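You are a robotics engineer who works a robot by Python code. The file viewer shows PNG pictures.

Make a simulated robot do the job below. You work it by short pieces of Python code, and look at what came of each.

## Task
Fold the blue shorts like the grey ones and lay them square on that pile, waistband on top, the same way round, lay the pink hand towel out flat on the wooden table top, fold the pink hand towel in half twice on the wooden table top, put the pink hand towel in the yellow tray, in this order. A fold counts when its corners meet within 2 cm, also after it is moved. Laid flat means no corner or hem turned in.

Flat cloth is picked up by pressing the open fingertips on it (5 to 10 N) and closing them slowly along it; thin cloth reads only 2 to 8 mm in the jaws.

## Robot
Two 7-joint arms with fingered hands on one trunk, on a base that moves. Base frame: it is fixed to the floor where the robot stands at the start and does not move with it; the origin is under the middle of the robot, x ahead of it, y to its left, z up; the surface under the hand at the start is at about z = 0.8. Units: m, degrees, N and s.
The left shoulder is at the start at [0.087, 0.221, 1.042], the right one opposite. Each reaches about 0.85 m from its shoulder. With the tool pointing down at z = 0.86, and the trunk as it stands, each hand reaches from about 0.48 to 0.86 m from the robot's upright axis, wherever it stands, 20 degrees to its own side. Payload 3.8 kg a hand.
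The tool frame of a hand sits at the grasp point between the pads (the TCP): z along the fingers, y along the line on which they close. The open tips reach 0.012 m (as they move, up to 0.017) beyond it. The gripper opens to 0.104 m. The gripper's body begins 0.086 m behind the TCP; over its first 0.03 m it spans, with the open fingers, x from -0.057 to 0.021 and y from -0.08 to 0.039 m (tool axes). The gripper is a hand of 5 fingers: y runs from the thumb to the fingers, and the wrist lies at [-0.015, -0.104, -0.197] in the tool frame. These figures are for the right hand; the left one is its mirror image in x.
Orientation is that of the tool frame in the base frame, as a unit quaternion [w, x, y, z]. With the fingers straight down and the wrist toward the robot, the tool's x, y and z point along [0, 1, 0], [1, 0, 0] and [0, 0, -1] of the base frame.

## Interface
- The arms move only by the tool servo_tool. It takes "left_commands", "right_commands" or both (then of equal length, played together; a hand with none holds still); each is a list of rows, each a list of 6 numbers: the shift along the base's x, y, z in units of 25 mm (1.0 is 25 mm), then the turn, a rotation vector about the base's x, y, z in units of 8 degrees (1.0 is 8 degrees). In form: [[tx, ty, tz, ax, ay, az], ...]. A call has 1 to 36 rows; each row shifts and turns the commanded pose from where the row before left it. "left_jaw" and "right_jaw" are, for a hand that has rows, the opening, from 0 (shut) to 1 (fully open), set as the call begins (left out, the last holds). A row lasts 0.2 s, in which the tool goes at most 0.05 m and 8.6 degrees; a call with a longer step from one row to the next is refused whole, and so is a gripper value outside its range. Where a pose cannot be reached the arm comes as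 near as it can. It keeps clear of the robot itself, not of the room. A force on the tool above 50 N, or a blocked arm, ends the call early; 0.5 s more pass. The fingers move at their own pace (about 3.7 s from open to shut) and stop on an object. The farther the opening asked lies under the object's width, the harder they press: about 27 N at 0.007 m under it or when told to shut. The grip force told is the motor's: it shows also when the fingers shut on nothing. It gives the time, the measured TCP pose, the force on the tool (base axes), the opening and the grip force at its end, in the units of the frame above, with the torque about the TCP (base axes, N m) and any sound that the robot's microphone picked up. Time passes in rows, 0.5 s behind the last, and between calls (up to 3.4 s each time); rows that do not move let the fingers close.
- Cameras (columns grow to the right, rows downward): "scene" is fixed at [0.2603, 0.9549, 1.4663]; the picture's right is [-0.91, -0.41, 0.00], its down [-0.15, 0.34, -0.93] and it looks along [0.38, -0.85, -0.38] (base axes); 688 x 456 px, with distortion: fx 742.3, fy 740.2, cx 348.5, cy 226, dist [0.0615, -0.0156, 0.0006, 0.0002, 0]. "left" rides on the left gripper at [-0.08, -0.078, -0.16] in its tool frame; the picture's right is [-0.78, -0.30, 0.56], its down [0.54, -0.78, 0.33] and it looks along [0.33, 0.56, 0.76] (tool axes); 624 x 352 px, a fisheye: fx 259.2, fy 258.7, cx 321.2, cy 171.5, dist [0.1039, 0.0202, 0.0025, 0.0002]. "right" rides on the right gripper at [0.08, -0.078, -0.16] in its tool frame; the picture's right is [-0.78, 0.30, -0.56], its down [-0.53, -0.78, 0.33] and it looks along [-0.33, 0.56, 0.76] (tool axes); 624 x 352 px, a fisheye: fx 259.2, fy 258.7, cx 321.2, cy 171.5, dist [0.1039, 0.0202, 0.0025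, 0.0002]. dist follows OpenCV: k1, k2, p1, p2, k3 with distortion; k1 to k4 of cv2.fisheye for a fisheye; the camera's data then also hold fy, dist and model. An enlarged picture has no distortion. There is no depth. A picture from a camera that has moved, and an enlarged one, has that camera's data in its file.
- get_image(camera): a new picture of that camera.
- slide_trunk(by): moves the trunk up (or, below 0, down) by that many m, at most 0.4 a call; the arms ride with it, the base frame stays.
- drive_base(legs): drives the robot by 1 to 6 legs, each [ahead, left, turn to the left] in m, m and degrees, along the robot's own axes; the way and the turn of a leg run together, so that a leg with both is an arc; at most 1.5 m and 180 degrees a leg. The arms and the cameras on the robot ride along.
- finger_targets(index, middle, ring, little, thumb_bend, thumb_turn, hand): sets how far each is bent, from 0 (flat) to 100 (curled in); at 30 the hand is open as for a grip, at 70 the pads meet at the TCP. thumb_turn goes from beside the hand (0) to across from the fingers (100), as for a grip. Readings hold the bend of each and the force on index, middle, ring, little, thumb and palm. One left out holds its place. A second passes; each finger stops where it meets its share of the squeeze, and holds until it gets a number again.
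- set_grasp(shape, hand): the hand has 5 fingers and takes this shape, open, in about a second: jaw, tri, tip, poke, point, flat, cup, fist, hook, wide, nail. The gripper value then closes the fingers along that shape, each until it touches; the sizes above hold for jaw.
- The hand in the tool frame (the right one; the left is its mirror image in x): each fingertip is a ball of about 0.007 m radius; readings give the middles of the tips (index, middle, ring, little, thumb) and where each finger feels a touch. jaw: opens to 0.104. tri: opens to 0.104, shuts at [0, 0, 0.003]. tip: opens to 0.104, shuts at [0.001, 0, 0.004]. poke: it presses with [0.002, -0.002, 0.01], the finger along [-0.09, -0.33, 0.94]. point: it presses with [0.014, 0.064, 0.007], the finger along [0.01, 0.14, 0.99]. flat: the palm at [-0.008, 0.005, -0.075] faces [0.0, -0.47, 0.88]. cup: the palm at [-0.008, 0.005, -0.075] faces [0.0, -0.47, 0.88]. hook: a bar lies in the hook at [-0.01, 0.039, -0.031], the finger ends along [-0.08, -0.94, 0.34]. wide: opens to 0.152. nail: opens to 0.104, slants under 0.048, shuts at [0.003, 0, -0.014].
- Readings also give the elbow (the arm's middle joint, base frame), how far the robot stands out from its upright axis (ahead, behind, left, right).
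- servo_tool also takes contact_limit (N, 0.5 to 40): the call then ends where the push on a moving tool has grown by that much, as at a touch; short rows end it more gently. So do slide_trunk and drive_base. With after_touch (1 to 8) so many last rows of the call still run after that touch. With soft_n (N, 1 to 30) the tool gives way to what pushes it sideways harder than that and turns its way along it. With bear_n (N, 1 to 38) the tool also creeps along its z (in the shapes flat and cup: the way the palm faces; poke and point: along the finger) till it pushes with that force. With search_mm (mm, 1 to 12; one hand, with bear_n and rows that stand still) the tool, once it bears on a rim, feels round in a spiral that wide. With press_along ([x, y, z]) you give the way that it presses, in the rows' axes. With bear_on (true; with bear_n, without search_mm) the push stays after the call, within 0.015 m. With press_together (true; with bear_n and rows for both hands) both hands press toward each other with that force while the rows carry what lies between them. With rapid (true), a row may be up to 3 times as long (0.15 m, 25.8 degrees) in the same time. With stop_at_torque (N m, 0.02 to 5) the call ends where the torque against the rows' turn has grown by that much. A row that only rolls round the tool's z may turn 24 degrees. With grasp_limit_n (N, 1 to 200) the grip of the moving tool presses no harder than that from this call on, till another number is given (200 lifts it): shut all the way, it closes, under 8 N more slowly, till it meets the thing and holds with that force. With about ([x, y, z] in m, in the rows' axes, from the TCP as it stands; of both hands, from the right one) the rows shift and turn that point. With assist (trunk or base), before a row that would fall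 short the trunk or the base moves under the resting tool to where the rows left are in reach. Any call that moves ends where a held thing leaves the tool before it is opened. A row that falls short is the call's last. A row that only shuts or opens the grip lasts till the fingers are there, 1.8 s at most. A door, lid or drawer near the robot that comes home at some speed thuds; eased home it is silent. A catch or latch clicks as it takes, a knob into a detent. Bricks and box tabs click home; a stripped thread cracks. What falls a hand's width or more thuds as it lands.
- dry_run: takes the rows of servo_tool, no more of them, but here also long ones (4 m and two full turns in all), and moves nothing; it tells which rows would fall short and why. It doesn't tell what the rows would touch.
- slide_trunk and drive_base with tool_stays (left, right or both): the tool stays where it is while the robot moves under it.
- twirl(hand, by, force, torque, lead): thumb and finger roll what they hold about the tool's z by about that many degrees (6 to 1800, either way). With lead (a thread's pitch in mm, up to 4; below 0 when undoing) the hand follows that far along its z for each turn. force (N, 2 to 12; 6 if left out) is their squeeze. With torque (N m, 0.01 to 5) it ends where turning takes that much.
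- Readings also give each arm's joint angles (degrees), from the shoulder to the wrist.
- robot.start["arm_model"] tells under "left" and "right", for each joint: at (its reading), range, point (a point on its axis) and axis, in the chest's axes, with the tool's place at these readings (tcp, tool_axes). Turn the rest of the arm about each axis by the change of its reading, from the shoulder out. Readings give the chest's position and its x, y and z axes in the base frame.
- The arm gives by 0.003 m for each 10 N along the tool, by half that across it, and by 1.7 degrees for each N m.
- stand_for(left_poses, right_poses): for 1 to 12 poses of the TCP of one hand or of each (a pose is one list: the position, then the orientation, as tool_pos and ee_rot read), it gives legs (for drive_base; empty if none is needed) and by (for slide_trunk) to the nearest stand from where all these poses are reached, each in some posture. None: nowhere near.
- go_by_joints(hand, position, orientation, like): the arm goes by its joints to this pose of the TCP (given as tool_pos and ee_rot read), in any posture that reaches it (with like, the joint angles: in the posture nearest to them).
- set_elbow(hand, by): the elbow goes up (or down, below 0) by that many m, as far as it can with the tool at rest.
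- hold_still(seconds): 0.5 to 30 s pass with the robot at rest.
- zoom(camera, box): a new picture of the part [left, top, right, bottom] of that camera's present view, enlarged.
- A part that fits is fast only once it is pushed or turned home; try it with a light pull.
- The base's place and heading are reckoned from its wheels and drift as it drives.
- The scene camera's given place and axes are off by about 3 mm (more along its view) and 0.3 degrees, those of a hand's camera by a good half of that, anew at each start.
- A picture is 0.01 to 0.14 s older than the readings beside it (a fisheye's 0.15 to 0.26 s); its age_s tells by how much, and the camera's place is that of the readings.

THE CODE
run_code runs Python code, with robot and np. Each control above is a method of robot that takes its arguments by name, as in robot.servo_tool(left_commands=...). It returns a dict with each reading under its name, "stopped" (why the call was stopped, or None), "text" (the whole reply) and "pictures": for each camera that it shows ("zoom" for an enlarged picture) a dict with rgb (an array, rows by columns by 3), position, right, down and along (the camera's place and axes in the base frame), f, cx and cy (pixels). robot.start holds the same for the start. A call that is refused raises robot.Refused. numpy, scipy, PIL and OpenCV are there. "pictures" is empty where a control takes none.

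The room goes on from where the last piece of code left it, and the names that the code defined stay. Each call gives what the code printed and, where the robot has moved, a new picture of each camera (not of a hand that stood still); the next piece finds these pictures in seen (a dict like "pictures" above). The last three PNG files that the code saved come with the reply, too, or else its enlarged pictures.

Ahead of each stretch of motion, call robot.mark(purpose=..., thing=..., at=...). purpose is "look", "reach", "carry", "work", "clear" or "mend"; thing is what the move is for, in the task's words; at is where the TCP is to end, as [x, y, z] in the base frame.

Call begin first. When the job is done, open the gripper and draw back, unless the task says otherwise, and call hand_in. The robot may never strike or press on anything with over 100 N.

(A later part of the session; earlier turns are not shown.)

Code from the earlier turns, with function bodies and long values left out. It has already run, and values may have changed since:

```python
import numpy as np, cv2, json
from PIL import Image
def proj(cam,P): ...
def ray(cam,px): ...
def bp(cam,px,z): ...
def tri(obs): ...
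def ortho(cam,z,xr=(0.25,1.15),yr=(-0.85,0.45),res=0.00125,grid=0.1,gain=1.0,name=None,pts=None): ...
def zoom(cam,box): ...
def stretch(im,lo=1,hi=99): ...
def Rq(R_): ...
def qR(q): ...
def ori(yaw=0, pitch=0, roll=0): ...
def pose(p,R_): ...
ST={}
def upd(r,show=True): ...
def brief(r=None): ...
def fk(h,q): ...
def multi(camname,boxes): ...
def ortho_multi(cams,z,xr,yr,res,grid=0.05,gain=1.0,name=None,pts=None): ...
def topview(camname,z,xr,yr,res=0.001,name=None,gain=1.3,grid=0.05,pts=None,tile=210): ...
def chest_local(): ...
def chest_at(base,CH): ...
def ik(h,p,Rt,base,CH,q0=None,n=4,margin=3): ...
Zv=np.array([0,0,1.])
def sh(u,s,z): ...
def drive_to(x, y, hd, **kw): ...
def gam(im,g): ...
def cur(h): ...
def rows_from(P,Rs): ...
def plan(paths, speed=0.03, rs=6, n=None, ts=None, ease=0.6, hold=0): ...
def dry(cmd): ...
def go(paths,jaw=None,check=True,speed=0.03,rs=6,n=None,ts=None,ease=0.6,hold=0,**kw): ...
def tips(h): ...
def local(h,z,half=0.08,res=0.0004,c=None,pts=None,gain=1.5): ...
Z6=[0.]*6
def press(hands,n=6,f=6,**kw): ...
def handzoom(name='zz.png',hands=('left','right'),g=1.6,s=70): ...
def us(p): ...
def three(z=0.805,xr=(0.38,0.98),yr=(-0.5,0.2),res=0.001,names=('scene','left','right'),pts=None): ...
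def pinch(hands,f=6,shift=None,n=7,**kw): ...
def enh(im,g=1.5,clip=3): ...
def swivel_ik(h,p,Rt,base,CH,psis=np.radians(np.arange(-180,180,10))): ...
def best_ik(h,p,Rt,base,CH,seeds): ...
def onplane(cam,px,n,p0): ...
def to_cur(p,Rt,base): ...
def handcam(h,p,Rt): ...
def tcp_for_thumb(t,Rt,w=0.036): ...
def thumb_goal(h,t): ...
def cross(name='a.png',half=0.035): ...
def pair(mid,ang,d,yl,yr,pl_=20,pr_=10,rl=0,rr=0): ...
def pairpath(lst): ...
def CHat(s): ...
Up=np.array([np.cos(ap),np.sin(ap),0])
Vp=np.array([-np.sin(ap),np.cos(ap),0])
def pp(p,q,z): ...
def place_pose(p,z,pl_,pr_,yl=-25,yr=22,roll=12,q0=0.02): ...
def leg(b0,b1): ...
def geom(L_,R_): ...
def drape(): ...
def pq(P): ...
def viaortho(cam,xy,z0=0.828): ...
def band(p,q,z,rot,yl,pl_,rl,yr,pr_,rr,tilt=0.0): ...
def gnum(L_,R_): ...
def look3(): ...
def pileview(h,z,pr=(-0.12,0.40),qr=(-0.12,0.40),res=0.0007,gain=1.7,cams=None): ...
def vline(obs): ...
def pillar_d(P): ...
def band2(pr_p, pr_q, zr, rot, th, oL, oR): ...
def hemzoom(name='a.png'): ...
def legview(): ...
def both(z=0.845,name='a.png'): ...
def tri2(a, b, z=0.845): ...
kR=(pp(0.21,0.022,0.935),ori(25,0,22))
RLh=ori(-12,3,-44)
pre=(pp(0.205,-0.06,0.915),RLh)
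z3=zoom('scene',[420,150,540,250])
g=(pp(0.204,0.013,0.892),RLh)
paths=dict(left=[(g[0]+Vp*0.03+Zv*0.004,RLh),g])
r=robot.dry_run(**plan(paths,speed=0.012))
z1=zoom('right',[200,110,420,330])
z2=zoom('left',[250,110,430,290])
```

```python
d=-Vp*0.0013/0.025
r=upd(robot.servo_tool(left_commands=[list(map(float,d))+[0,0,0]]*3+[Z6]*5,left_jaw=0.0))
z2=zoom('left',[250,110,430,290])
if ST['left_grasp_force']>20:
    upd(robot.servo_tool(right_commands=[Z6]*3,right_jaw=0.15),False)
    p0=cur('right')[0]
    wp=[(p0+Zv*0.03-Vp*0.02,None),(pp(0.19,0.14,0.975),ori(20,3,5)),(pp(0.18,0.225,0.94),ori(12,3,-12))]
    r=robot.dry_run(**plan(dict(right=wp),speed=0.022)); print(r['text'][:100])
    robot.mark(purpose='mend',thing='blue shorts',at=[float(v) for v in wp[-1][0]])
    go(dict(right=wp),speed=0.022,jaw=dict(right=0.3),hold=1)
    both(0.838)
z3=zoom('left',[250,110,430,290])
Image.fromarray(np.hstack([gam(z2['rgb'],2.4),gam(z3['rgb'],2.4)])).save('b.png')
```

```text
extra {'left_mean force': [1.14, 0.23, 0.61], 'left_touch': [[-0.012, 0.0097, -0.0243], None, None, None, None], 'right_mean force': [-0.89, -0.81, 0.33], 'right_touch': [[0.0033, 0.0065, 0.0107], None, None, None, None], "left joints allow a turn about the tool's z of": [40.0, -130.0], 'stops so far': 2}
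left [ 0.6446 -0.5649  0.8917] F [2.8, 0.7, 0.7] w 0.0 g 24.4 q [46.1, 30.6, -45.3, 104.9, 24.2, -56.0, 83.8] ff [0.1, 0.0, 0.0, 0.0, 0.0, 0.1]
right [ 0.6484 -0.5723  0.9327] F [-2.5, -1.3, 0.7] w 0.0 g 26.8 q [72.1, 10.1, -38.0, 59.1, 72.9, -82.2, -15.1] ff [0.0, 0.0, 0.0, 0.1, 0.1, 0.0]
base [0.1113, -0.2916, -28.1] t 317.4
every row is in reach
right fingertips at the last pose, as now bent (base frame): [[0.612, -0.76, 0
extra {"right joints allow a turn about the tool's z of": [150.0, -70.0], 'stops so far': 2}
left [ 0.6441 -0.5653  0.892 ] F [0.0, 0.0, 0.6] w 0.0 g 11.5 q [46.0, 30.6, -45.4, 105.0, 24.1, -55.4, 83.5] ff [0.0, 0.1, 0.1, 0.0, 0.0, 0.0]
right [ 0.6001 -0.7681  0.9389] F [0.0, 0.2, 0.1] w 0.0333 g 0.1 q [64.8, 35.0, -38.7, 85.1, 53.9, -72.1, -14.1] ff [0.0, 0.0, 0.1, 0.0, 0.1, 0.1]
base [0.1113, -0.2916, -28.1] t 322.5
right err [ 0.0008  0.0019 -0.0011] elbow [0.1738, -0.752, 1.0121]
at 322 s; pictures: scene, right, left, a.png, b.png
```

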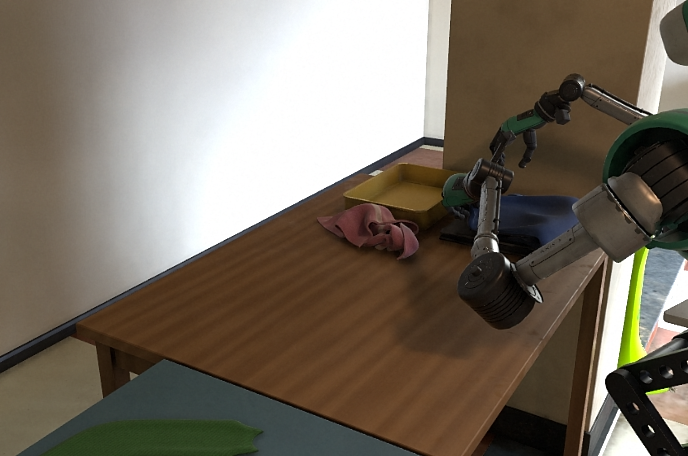

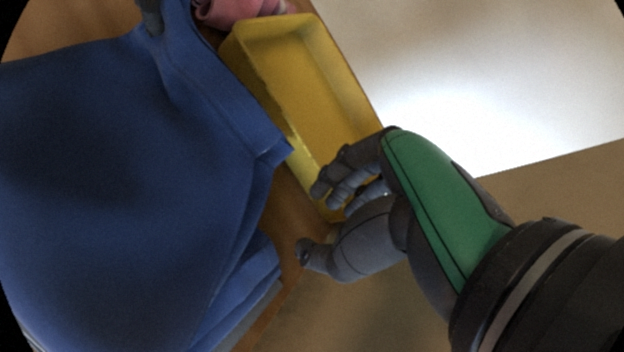

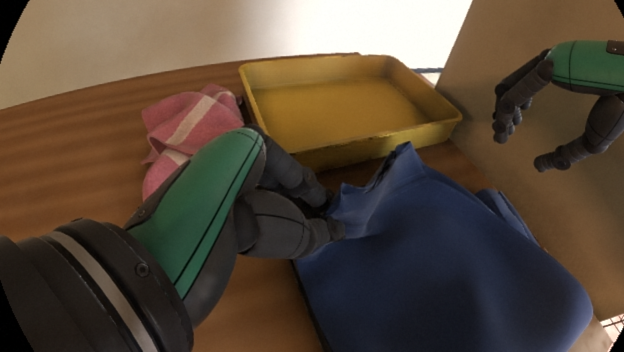

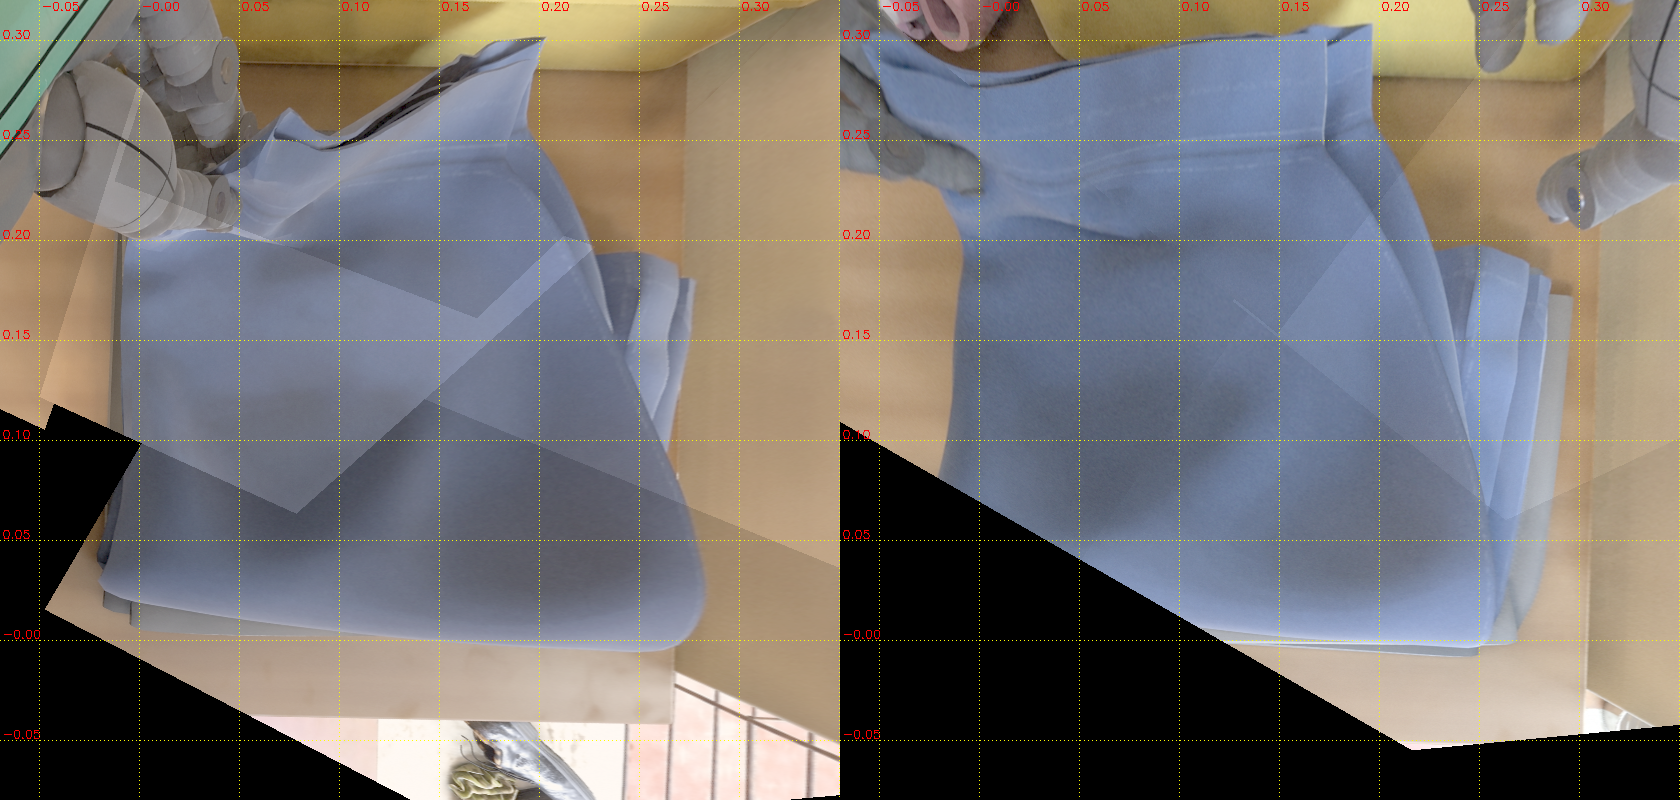

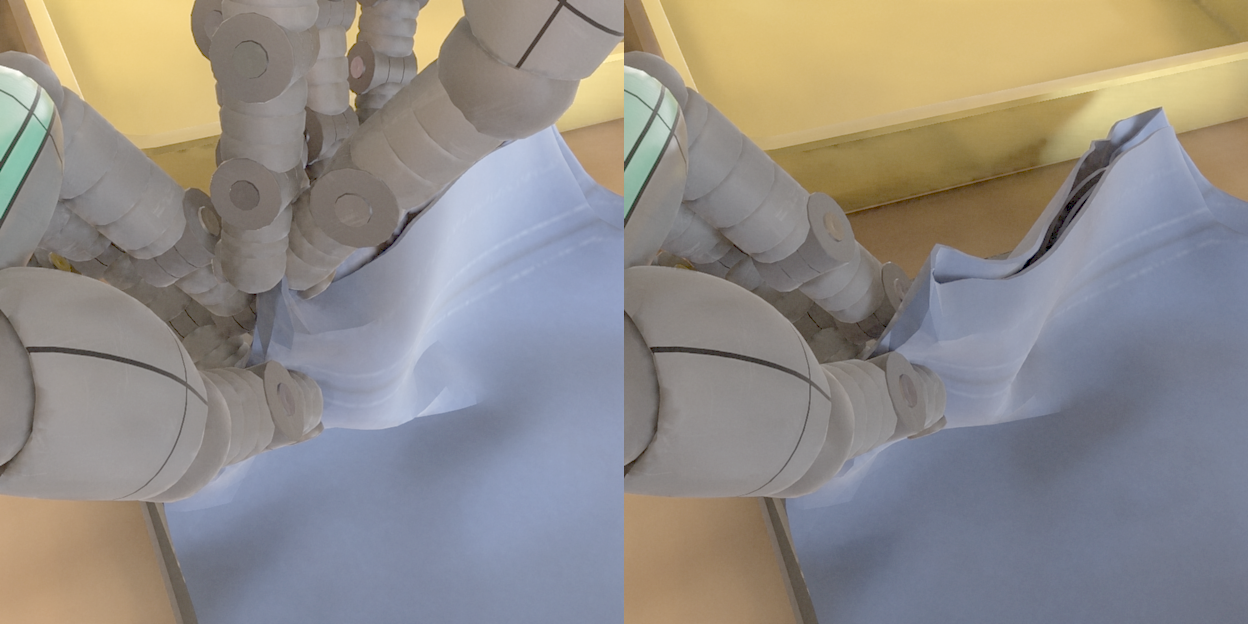

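```python
print(ST['left_bend'],ST['left_fingertips'])
upd(robot.servo_tool(left_commands=[Z6]*3,left_jaw=0.0)); print(ST['left_bend'])
RR=ori(-88,2,0)
tgt=pp(0.177,0.258,0.852)
paths=dict(right=[(pp(0.178,0.235,0.925),ori(-40,3,-6)),(tgt+Zv*0.03+Vp*0.004,RR),(tgt,RR)])
r=robot.dry_run(**plan(paths,speed=0.015,rs=7)); print(r['text'][:400])
```

```text
[65.0, 70.0, 72.0, 72.0, 70.0, 100.0] [[-0.0064, 0.0052, 0.0047], [0.0117, 0.004, 0.0035], [0.0268, 0.0001, 0.0001], [0.0432, 0.002, -0.0118], [-0.0007, -0.0083, 0.0051]]
extra {'left_mean force': [-0.1, 0.11, 0.56], 'right_mean force': [-0.03, 0.38, 0.02], "left joints allow a turn about the tool's z of": [40.0, -130.0], 'stops so far': 2}
left [ 0.6441 -0.5653  0.8919] F [-0.1, 0.1, 0.7] w 0.0 g 12.5 q [45.9, 30.6, -45.4, 105.0, 24.1, -55.4, 83.5] ff [0.0, 0.0, 0.0, 0.1, 0.0, 0.0]
right [ 0.6002 -0.7681  0.9391] F [0.0, 0.3, 0.0] w 0.0333 g 0.0 q [64.8, 35.0, -38.6, 85.0, 54.0, -72.2, -14.1] ff [0.0, 0.0, 0.0, 0.1, 0.1, 0.1]
base [0.1113, -0.2916, -28.1] t 323.2
[65.0, 70.0, 72.0, 72.0, 70.0, 100.0]
every row is in reach
right fingertips at the last pose, as now bent (base frame): [[0.6, -0.825, 0.848], [0.583, -0.826, 0.848], [0.566, -0.826, 0.852], [0.551, -0.829, 0.864], [0.592, -0.779, 0.848]]
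at 323 s; pictures: scene
```

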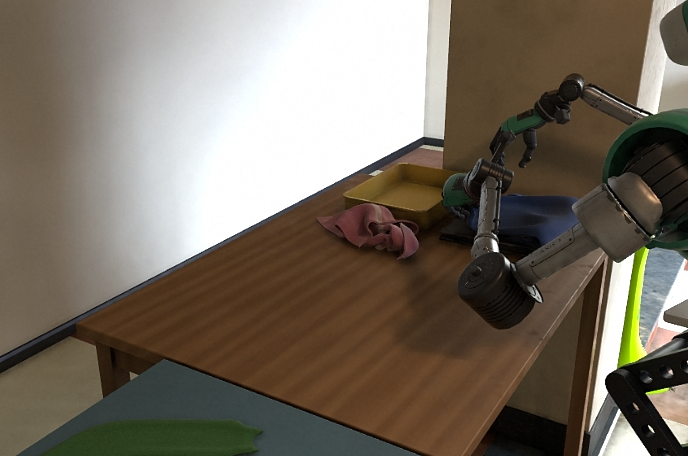

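```python
robot.mark(purpose='mend',thing='blue shorts',at=[float(v) for v in tgt])
go(paths,speed=0.015,rs=7,jaw=dict(right=0.19),hold=1)
print([ (pq(t).tolist(),round(t[2],4)) for t in tips('right')])
z1=zoom('right',[230,130,400,300]); 
Image.fromarray(np.hstack([gam(z1['rgb'],2.4),np.array(Image.fromarray(pileview('right',0.84,(0.08,0.26),(0.16,0.34),0.0003,gain=2.2)).resize((624,624)))])).save('a.png')
```

```text
extra {"right joints allow a turn about the tool's z of": [30.0, -140.0], 'stops so far': 2}
left [ 0.6441 -0.5653  0.892 ] F [0.0, 0.1, 0.3] w 0.0 g 12.0 q [45.9, 30.6, -45.4, 104.9, 24.1, -55.3, 83.5] ff [0.1, 0.1, 0.0, 0.0, 0.0, 0.0]
right [ 0.5929 -0.8023  0.8517] F [-0.3, 0.2, 0.5] w 0.0186 g 0.1 q [64.4, 13.8, -41.0, 64.2, 1.8, -99.7, 80.4] ff [0.0, 0.0, 0.1, 0.0, 0.0, 0.0]
base [0.1113, -0.2916, -28.1] t 327.5
right err [-0.0001  0.0003 -0.0003] elbow [0.2491, -0.6768, 0.9891]
[([0.185, 0.274], np.float64(0.8483)), ([0.167, 0.277], np.float64(0.8484)), ([0.151, 0.279], np.float64(0.8522)), ([0.136, 0.284], np.float64(0.864)), ([0.174, 0.24], np.float64(0.8479))]
at 327 s; pictures: scene, right, a.png
```

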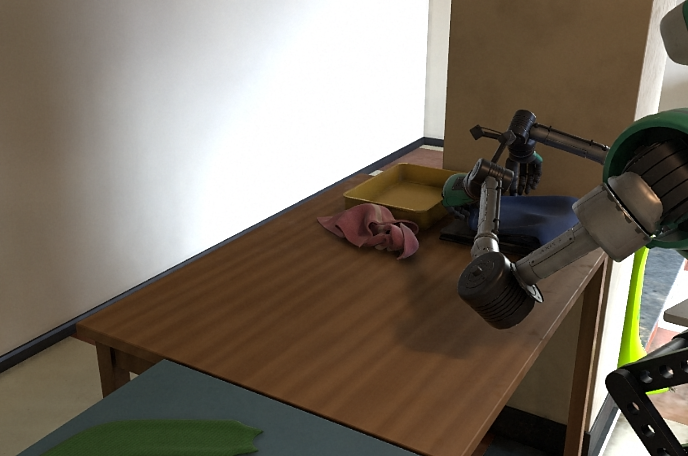

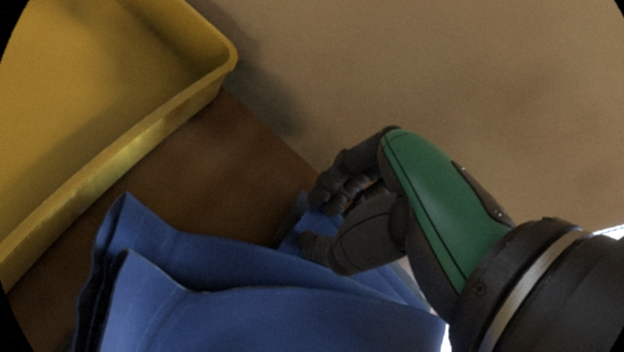

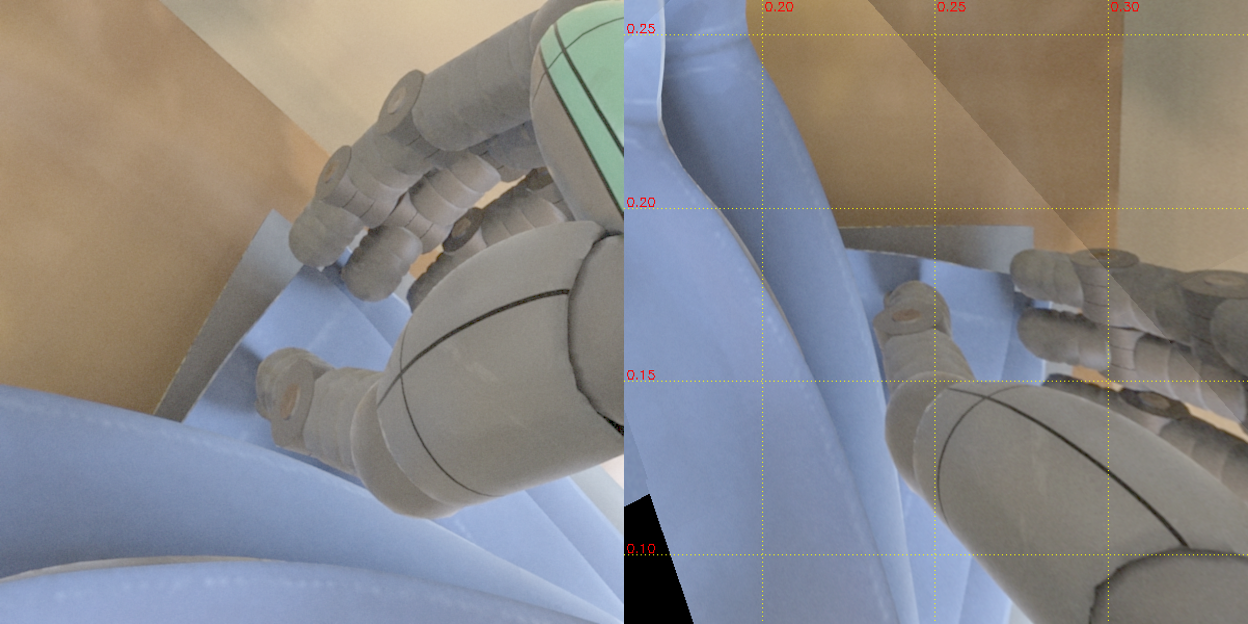

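```python
d=(Vp*0.003-Zv*0.002)/0.025
rows=[list(map(float,d))+[0,0,0]]*2+[[0,0,-0.12,0,0,0]]*10
r=upd(robot.servo_tool(right_commands=rows,contact_limit=3))
print([ (pq(t).tolist(),round(t[2],4)) for t in tips('right')])
za=zoom('right',[230,130,400,300])
pinch(['right'],f=4,shift=dict(right=0.006),n=6)
p0=cur('right')[0]
go(dict(right=[(p0+Zv*0.018,None)]),speed=0.007,hold=1)
print([ (pq(t).tolist(),round(t[2],4)) for t in tips('right')])
z1=zoom('right',[230,130,400,300]); z2=zoom('left',[450,150,560,260])
Image.fromarray(np.hstack([gam(za['rgb'],2.4),gam(z1['rgb'],2.4),gam(z2['rgb'],2.4)])).save('a.png')
```

```text
STOPPED: stopped in row 4 (right hand): the force on the tool changed by as much as was asked; the commanded pose now lies on the row's line, as far along as the tool got
extra {"right joints allow a turn about the tool's z of": [30.0, -140.0], 'stops so far': 2, 'stopped in row 4 (right hand)': "the force on the tool changed by as much as was asked; the commanded pose now lies on the row's line, as far along as the tool got"}
left [ 0.6439 -0.5653  0.892 ] F [-0.1, -0.2, 0.4] w 0.0 g 12.5 q [45.9, 30.6, -45.4, 104.9, 24.1, -55.3, 83.5] ff [0.0, 0.1, 0.0, 0.0, 0.1, 0.1]
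right [ 0.5936 -0.7967  0.8486] F [-0.5, -0.9, 2.2] w 0.0201 g 0.0 q [63.9, 13.3, -41.2, 64.4, 1.4, -99.9, 80.9] ff [0.1, 0.1, 0.0, 0.0, 0.0, 0.0]
base [0.1113, -0.2916, -28.2] t 328.8
[([0.185, 0.268], np.float64(0.8452)), ([0.167, 0.271], np.float64(0.8453)), ([0.151, 0.273], np.float64(0.8491)), ([0.137, 0.278], np.float64(0.8609)), ([0.174, 0.234], np.float64(0.8448))]
extra {"right joints allow a turn about the tool's z of": [30.0, -140.0], 'stops so far': 2}
left [ 0.6436 -0.5649  0.8924] F [-0.3, -0.3, 0.4] w 0.0 g 12.2 q [45.9, 30.6, -45.4, 104.9, 24.1, -55.3, 83.5] ff [0.0, 0.0, 0.0, 0.0, 0.0, 0.0]
right [ 0.5941 -0.8008  0.8521] F [-1.5, 2.2, 4.1] w 0.0 g 27.0 q [64.5, 13.4, -40.9, 63.6, 1.6, -99.5, 80.3] ff [0.0, 0.0, 0.0, 0.1, 0.1, 0.0]
base [0.1113, -0.2916, -28.2] t 331.7
extra {"right joints allow a turn about the tool's z of": [30.0, -140.0], 'stops so far': 2}
left [ 0.6441 -0.5652  0.8921] F [-0.4, -0.2, 0.4] w 0.0 g 12.2 q [45.9, 30.6, -45.4, 104.9, 24.1, -55.3, 83.5] ff [0.0, 0.0, 0.1, 0.0, 0.0, 0.0]
right [ 0.5946 -0.8019  0.8672] F [-0.3, 1.3, -0.2] w 0.0 g 27.1 q [65.6, 13.5, -40.3, 64.6, 1.7, -101.3, 79.4] ff [0.0, 0.1, 0.0, 0.1, 0.1, 0.0]
base [0.1113, -0.2916, -28.1] t 333.0
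right err [ 0.0005 -0.0011 -0.0029] elbow [0.2518, -0.6768, 0.9939]
[([0.186, 0.261], np.float64(0.8628)), ([0.169, 0.261], np.float64(0.8613)), ([0.15, 0.26], np.float64(0.8668)), ([0.135, 0.264], np.float64(0.8782)), ([0.179, 0.253], np.float64(0.8644))]
at 333 s; pictures: scene, right, a.png
```

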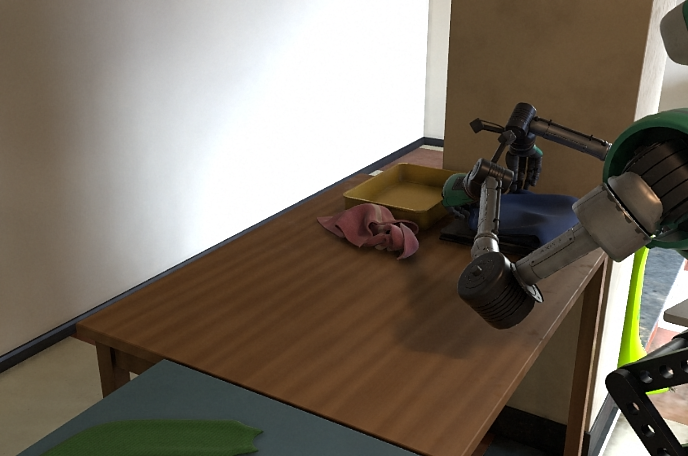

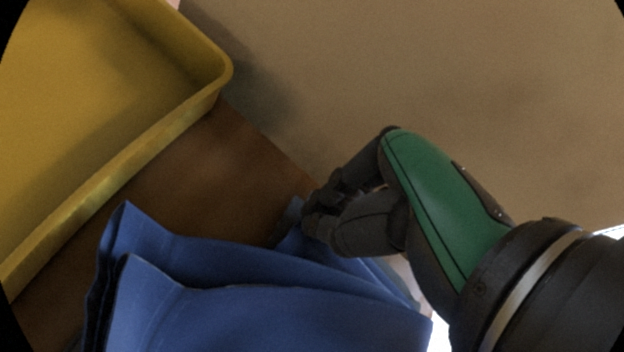

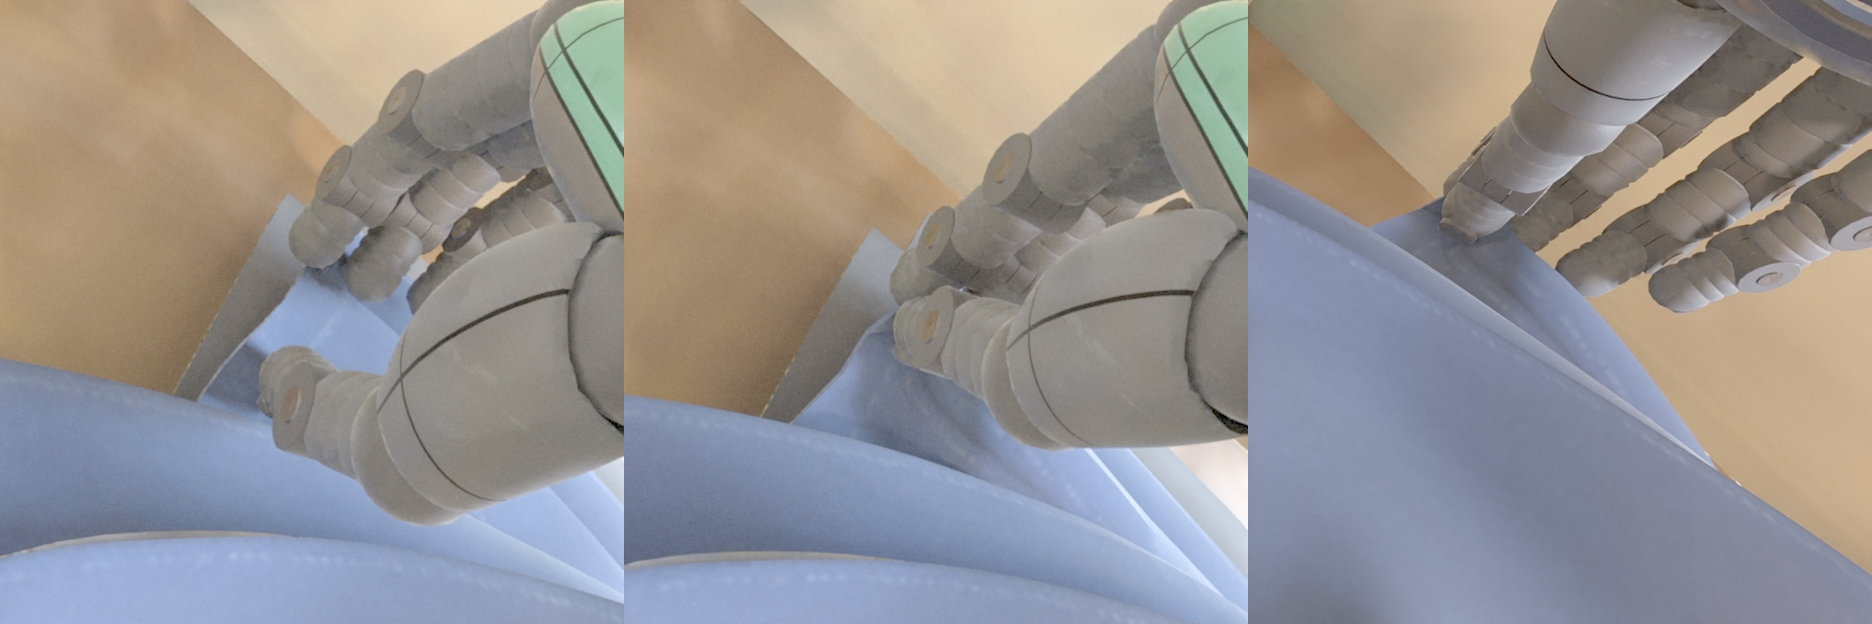

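```python
p0=cur('right')[0]
go(dict(right=[(p0-Vp*0.024-Zv*0.008-Up*0.004,ori(-88,8,0))]),speed=0.005,hold=2,contact_limit=5)
print([ (pq(t).tolist(),round(t[2],4)) for t in tips('right')])
z1=zoom('right',[230,130,400,300]); z2=zoom('left',[450,150,560,260])
Image.fromarray(np.hstack([gam(z1['rgb'],2.4),gam(z2['rgb'],2.4)])).save('a.png')
```

```text
extra {'left_mean force': [-0.26, -0.43, 0.36], 'right_mean force': [0.0, 2.26, 1.26], "right joints allow a turn about the tool's z of": [30.0, -140.0], 'stops so far': 2}
left [ 0.6441 -0.565   0.892 ] F [-0.3, -0.6, 0.4] w 0.0 g 12.3 q [45.9, 30.6, -45.4, 104.8, 24.0, -55.3, 83.5] ff [0.0, 0.0, 0.0, 0.0, 0.1, 0.0]
right [ 0.5879 -0.8248  0.8606] F [0.0, 2.2, 1.2] w 0.0 g 26.5 q [64.4, 15.5, -42.9, 65.1, -2.3, -98.9, 80.3] ff [0.1, 0.0, 0.1, 0.0, 0.0, 0.0]
base [0.1113, -0.2916, -28.1] t 334.9
right err [-0.0003  0.0006  0.0014] elbow [0.2441, -0.683, 0.9889]
[([0.182, 0.285], np.float64(0.8567)), ([0.164, 0.285], np.float64(0.8551)), ([0.146, 0.283], np.float64(0.8603)), ([0.131, 0.286], np.float64(0.8721)), ([0.175, 0.277], np.float64(0.8573))]
at 335 s; pictures: scene, right, a.png
```

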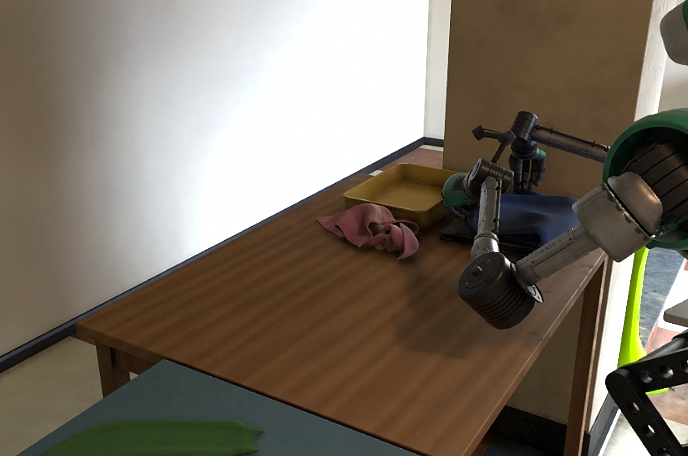

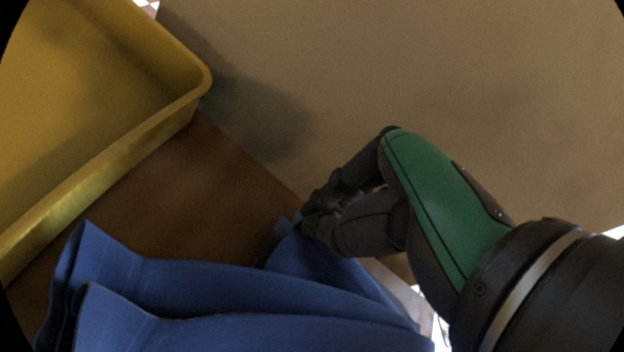

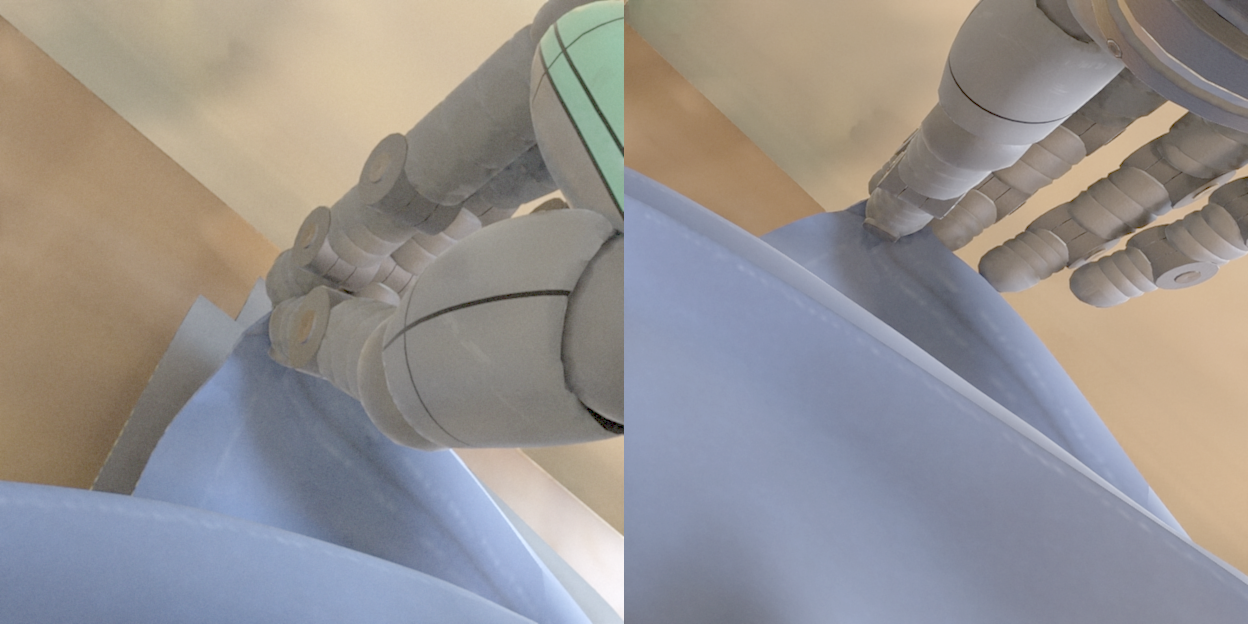

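```python
upd(robot.servo_tool(right_commands=[[0,0,-0.04,0,0,0]]*3,right_jaw=0.14),False)
p0=cur('right')[0]
wp=[(p0+Zv*0.035+Vp*0.005,None),(pp(0.20,0.235,0.94),ori(-45,6,-3)),(pp(0.235,0.19,0.945),ori(0,8,-3))]
r=robot.dry_run(**plan(dict(right=wp),speed=0.022,rs=7)); print(r['text'][:100])
robot.mark(purpose='reach',thing='blue shorts',at=[float(v) for v in wp[-1][0]])
go(dict(right=wp),speed=0.022,rs=7,jaw=dict(right=0.3),hold=1)
both(0.838)
z1=zoom('right',[200,160,390,350]); z2=zoom('left',[380,110,560,290])
Image.fromarray(np.hstack([gam(z1['rgb'],2.4),gam(z2['rgb'],2.4)])).save('b.png')
```

```text
every row is in reach
right fingertips at the last pose, as now bent (base frame): [[0.673, -0.735, 
extra {"right joints allow a turn about the tool's z of": [110.0, -50.0], 'stops so far': 2}
left [ 0.6442 -0.5653  0.8919] F [-0.1, -0.3, 0.3] w 0.0 g 12.2 q [45.9, 30.6, -45.4, 104.9, 24.0, -55.3, 83.5] ff [0.0, 0.0, 0.0, 0.0, 0.0, 0.1]
right [ 0.6582 -0.7402  0.9457] F [-0.3, 0.0, -0.1] w 0.0315 g 0.1 q [67.4, 24.3, -37.0, 75.2, 46.5, -69.2, -1.1] ff [0.0, 0.0, 0.0, 0.1, 0.0, 0.0]
base [0.1113, -0.2916, -28.1] t 343.4
right err [0.0006 0.0006 0.0007] elbow [0.2199, -0.7211, 1.0109]
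at 343 s; pictures: scene, right, a.png, b.png
```

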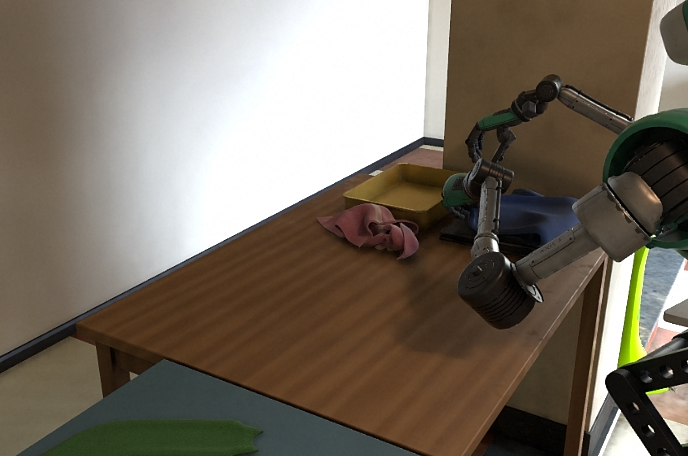

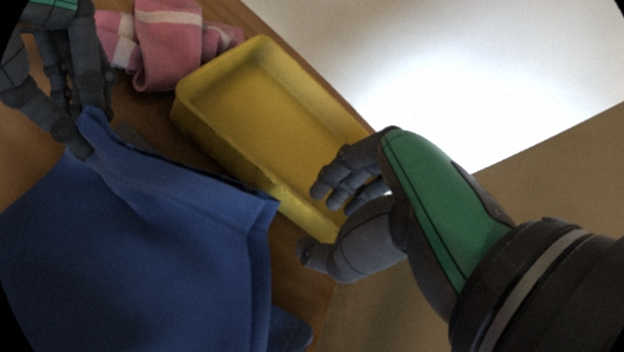

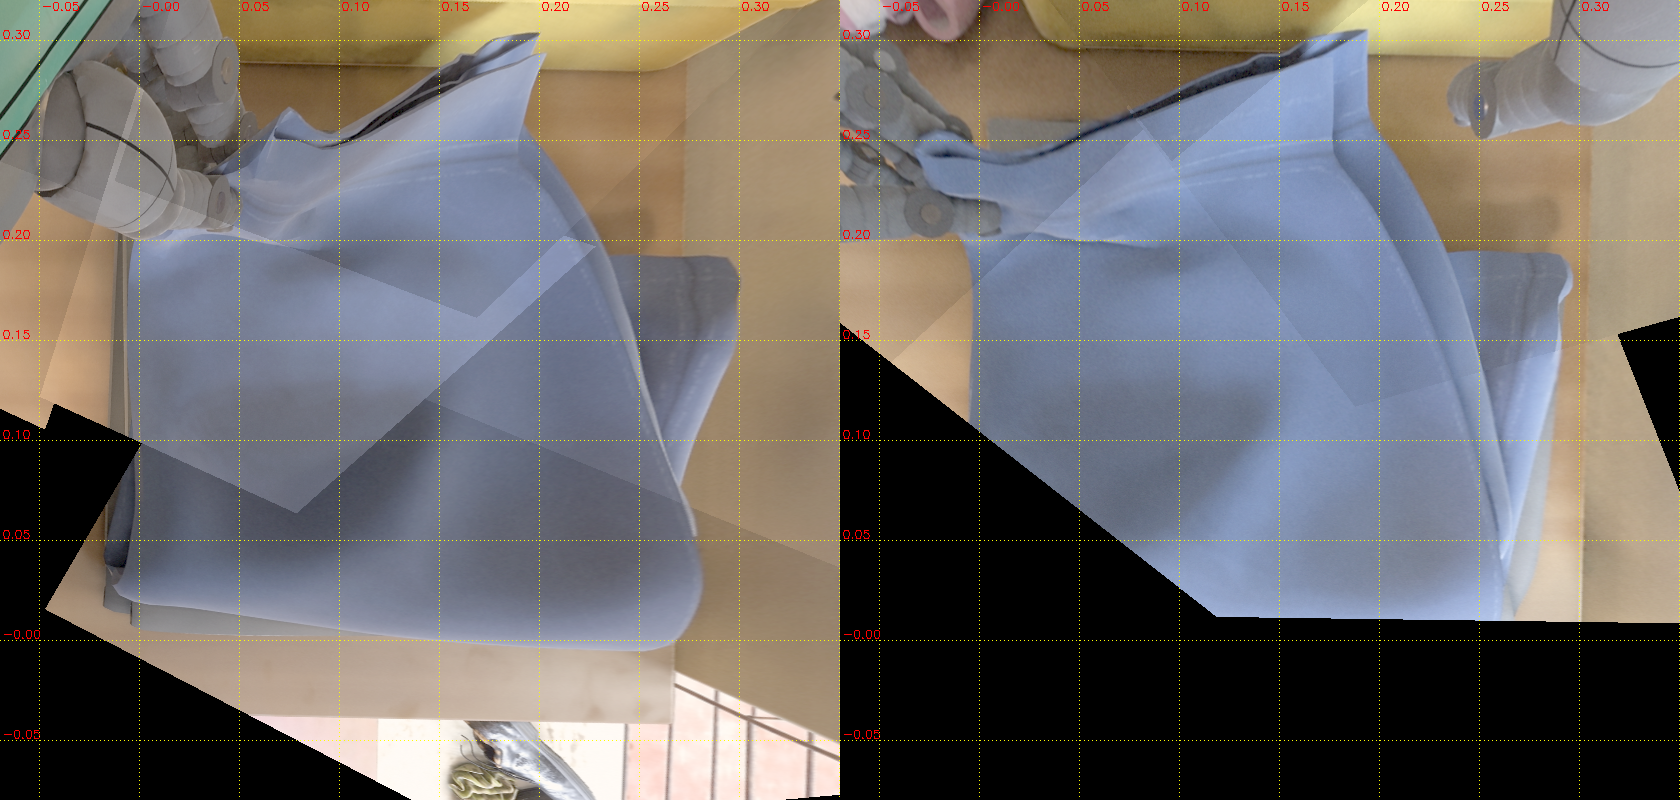

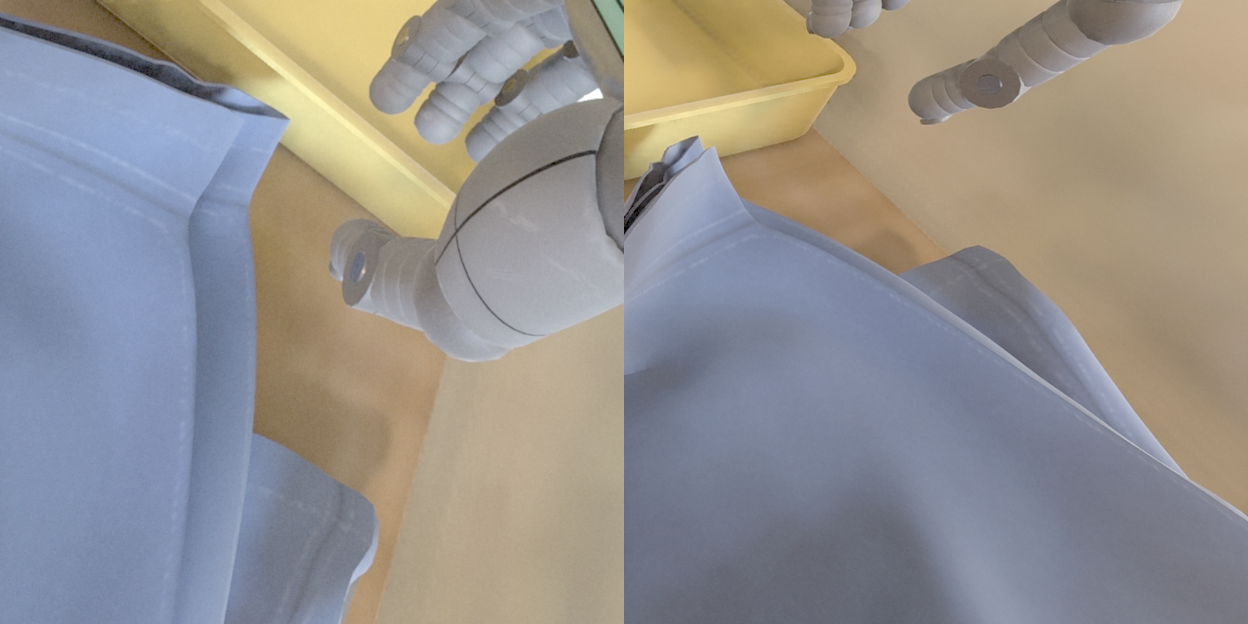

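```python
kL=(pp(0.16,0.012,0.937),ori(-8,3,-40))
r=robot.dry_run(**plan(dict(left=[kL]),speed=0.012)); print(r['text'][:100]); print(geom(kL,cur('right')))
robot.mark(purpose='mend',thing='blue shorts',at=[float(v) for v in kL[0]])
go(dict(left=[kL]),speed=0.012,hold=1)
both(0.86)
z1=zoom('right',[160,130,370,340]); z2=zoom('left',[330,110,540,320])
Image.fromarray(np.hstack([gam(z1['rgb'],2.4),gam(z2['rgb'],2.4)])).save('b.png')
```

```text
every row is in reach
left fingertips at the last pose, as now bent (base frame): [[0.605, -0.566, 0
wristR [ 0.528 -0.746  1.127] pillar 0.126 camdist 0.156 camR-wristL 0.254 camL-wristR 0.244
extra {"left joints allow a turn about the tool's z of": [60.0, -100.0], 'stops so far': 2}
left [ 0.6006 -0.5569  0.9368] F [0.3, -0.2, 0.1] w 0.0 g 12.0 q [47.7, 28.3, -45.8, 116.3, 18.0, -73.9, 90.1] ff [0.1, 0.0, 0.0, 0.1, 0.1, 0.0]
right [ 0.6579 -0.7406  0.9456] F [-0.5, 0.0, 0.1] w 0.0315 g 0.2 q [67.3, 24.3, -36.9, 75.3, 46.5, -69.1, -1.0] ff [0.0, 0.1, 0.0, 0.1, 0.1, 0.0]
base [0.1113, -0.2916, -28.1] t 345.0
left err [-0.0004 -0.0008 -0.0002] elbow [0.4789, -0.1042, 0.9382]
at 345 s; pictures: scene, left, a.png, b.png
```

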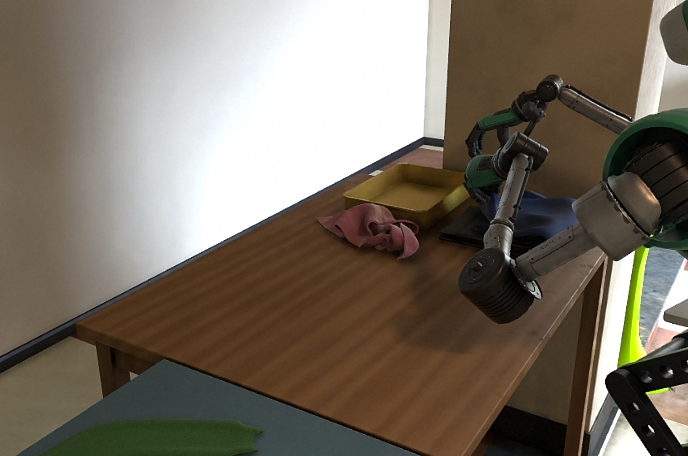

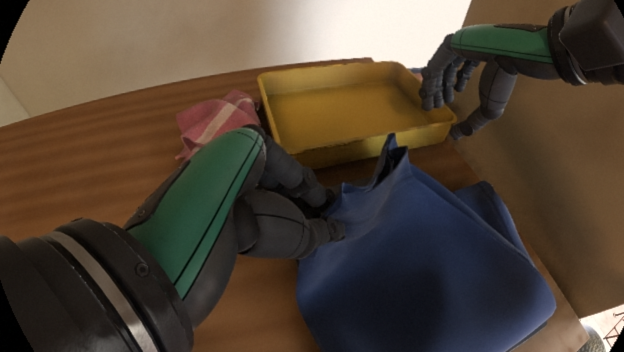

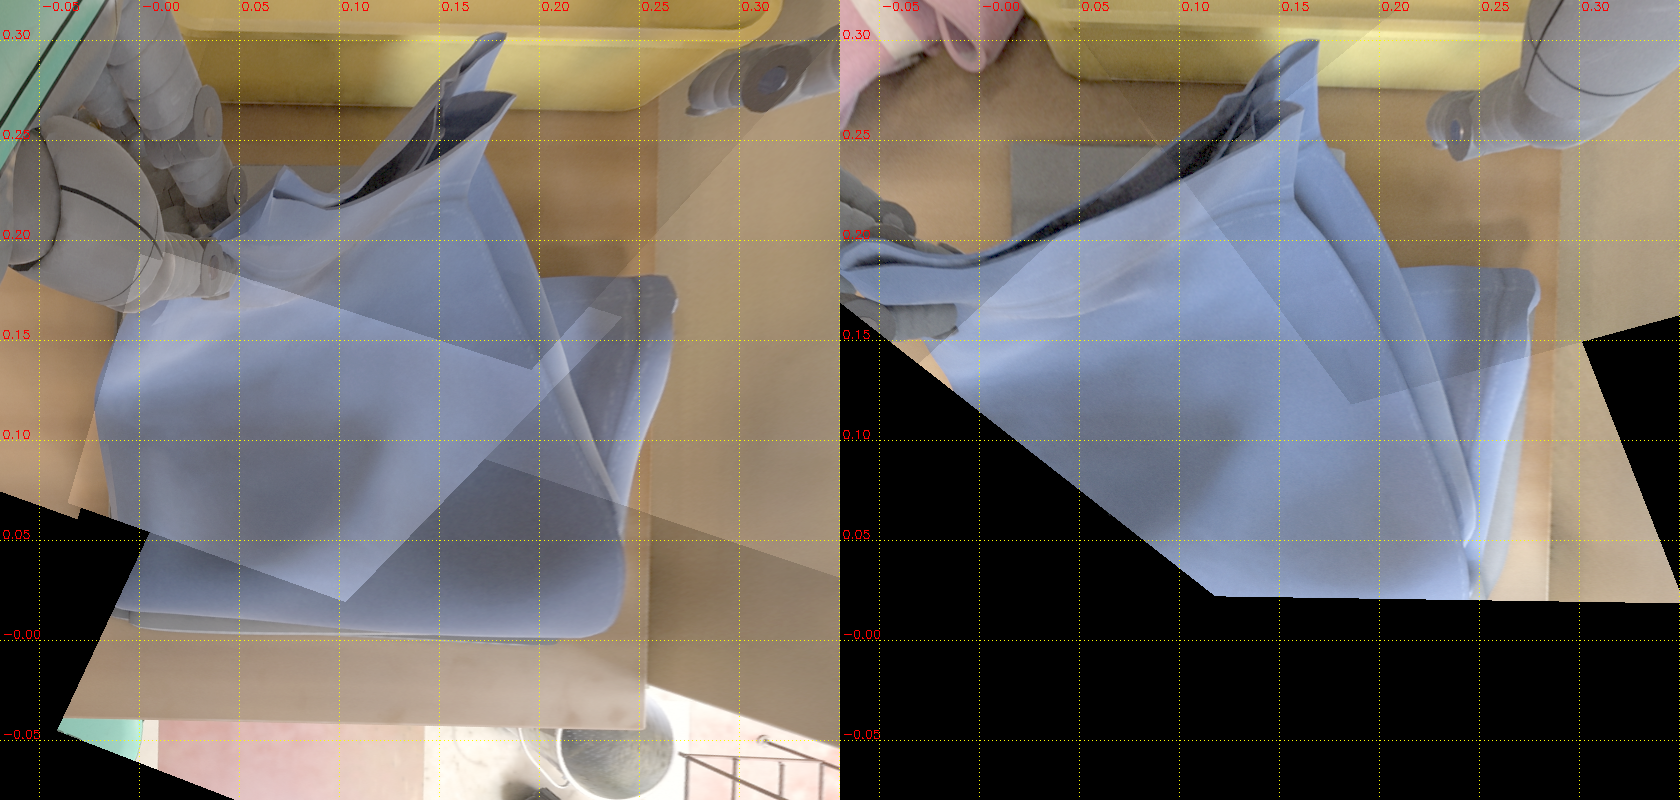

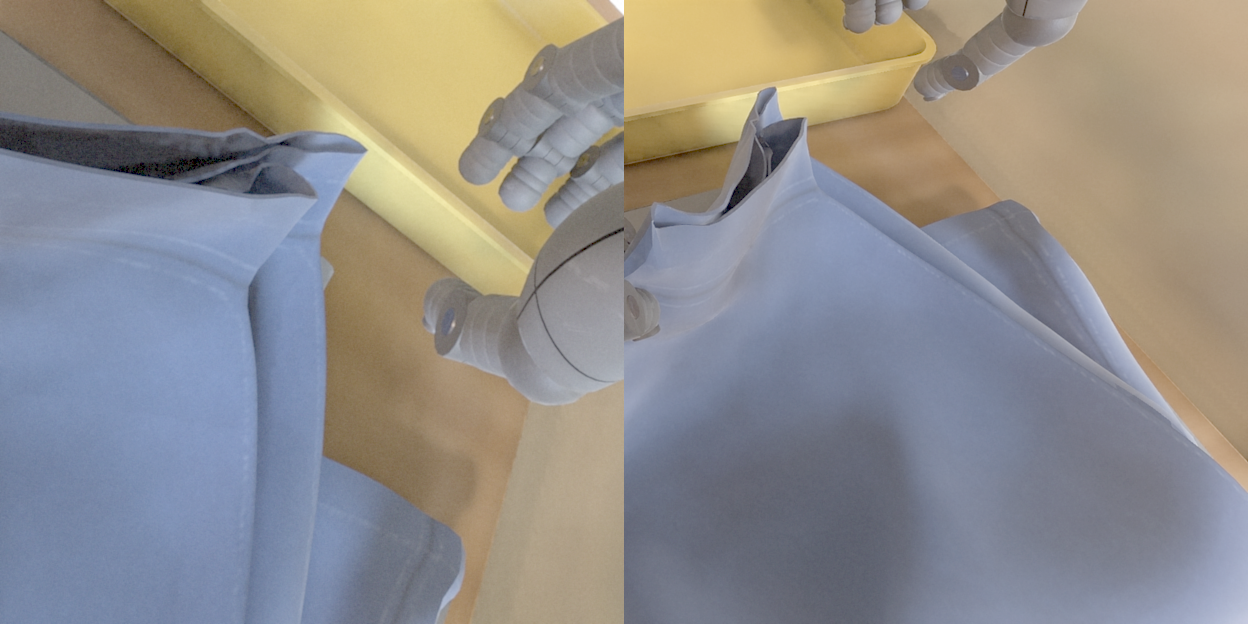

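```python
kL=(pp(0.115,0.02,0.975),ori(-8,3,-36))
r=robot.dry_run(**plan(dict(left=[kL]),speed=0.012)); print(r['text'][:200]); print(geom(kL,cur('right')))
if 'every row is in reach' in r['text']:
    go(dict(left=[kL]),speed=0.012,hold=1)
    both(0.88)
    z1=zoom('right',[120,130,330,340]); z2=zoom('left',[300,110,510,320])
    Image.fromarray(np.hstack([gam(z1['rgb'],2.4),gam(z2['rgb'],2.4)])).save('b.png')
```

```text
every row is in reach
left fingertips at the last pose, as now bent (base frame): [[0.56, -0.568, 0.976], [0.562, -0.553, 0.965], [0.559, -0.538, 0.96], [0.564, -0.518, 0.96], [0.546, -0.562, 0.972]]
wristR [ 0.527 -0.746  1.126] pillar 0.125 camdist 0.170 camR-wristL 0.257 camL-wristR 0.235
extra {"left joints allow a turn about the tool's z of": [70.0, -80.0], 'stops so far': 2}
left [ 0.5554 -0.5593  0.9751] F [-0.3, -0.2, -0.6] w 0.0 g 27.3 q [53.4, 23.6, -48.2, 121.5, 18.5, -88.9, 91.8] ff [0.0, 0.0, 0.0, 0.0, 0.0, 0.0]
right [ 0.658  -0.7406  0.9455] F [-0.4, -0.1, 0.1] w 0.0315 g 0.1 q [67.2, 24.3, -36.9, 75.2, 46.5, -69.1, -1.0] ff [0.1, 0.1, 0.0, 0.0, 0.0, 0.0]
base [0.1113, -0.2916, -28.1] t 347.2
left err [0.     0.0002 0.0001] elbow [0.4902, -0.1359, 0.951]
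at 348 s; pictures: scene, left, a.png, b.png
```

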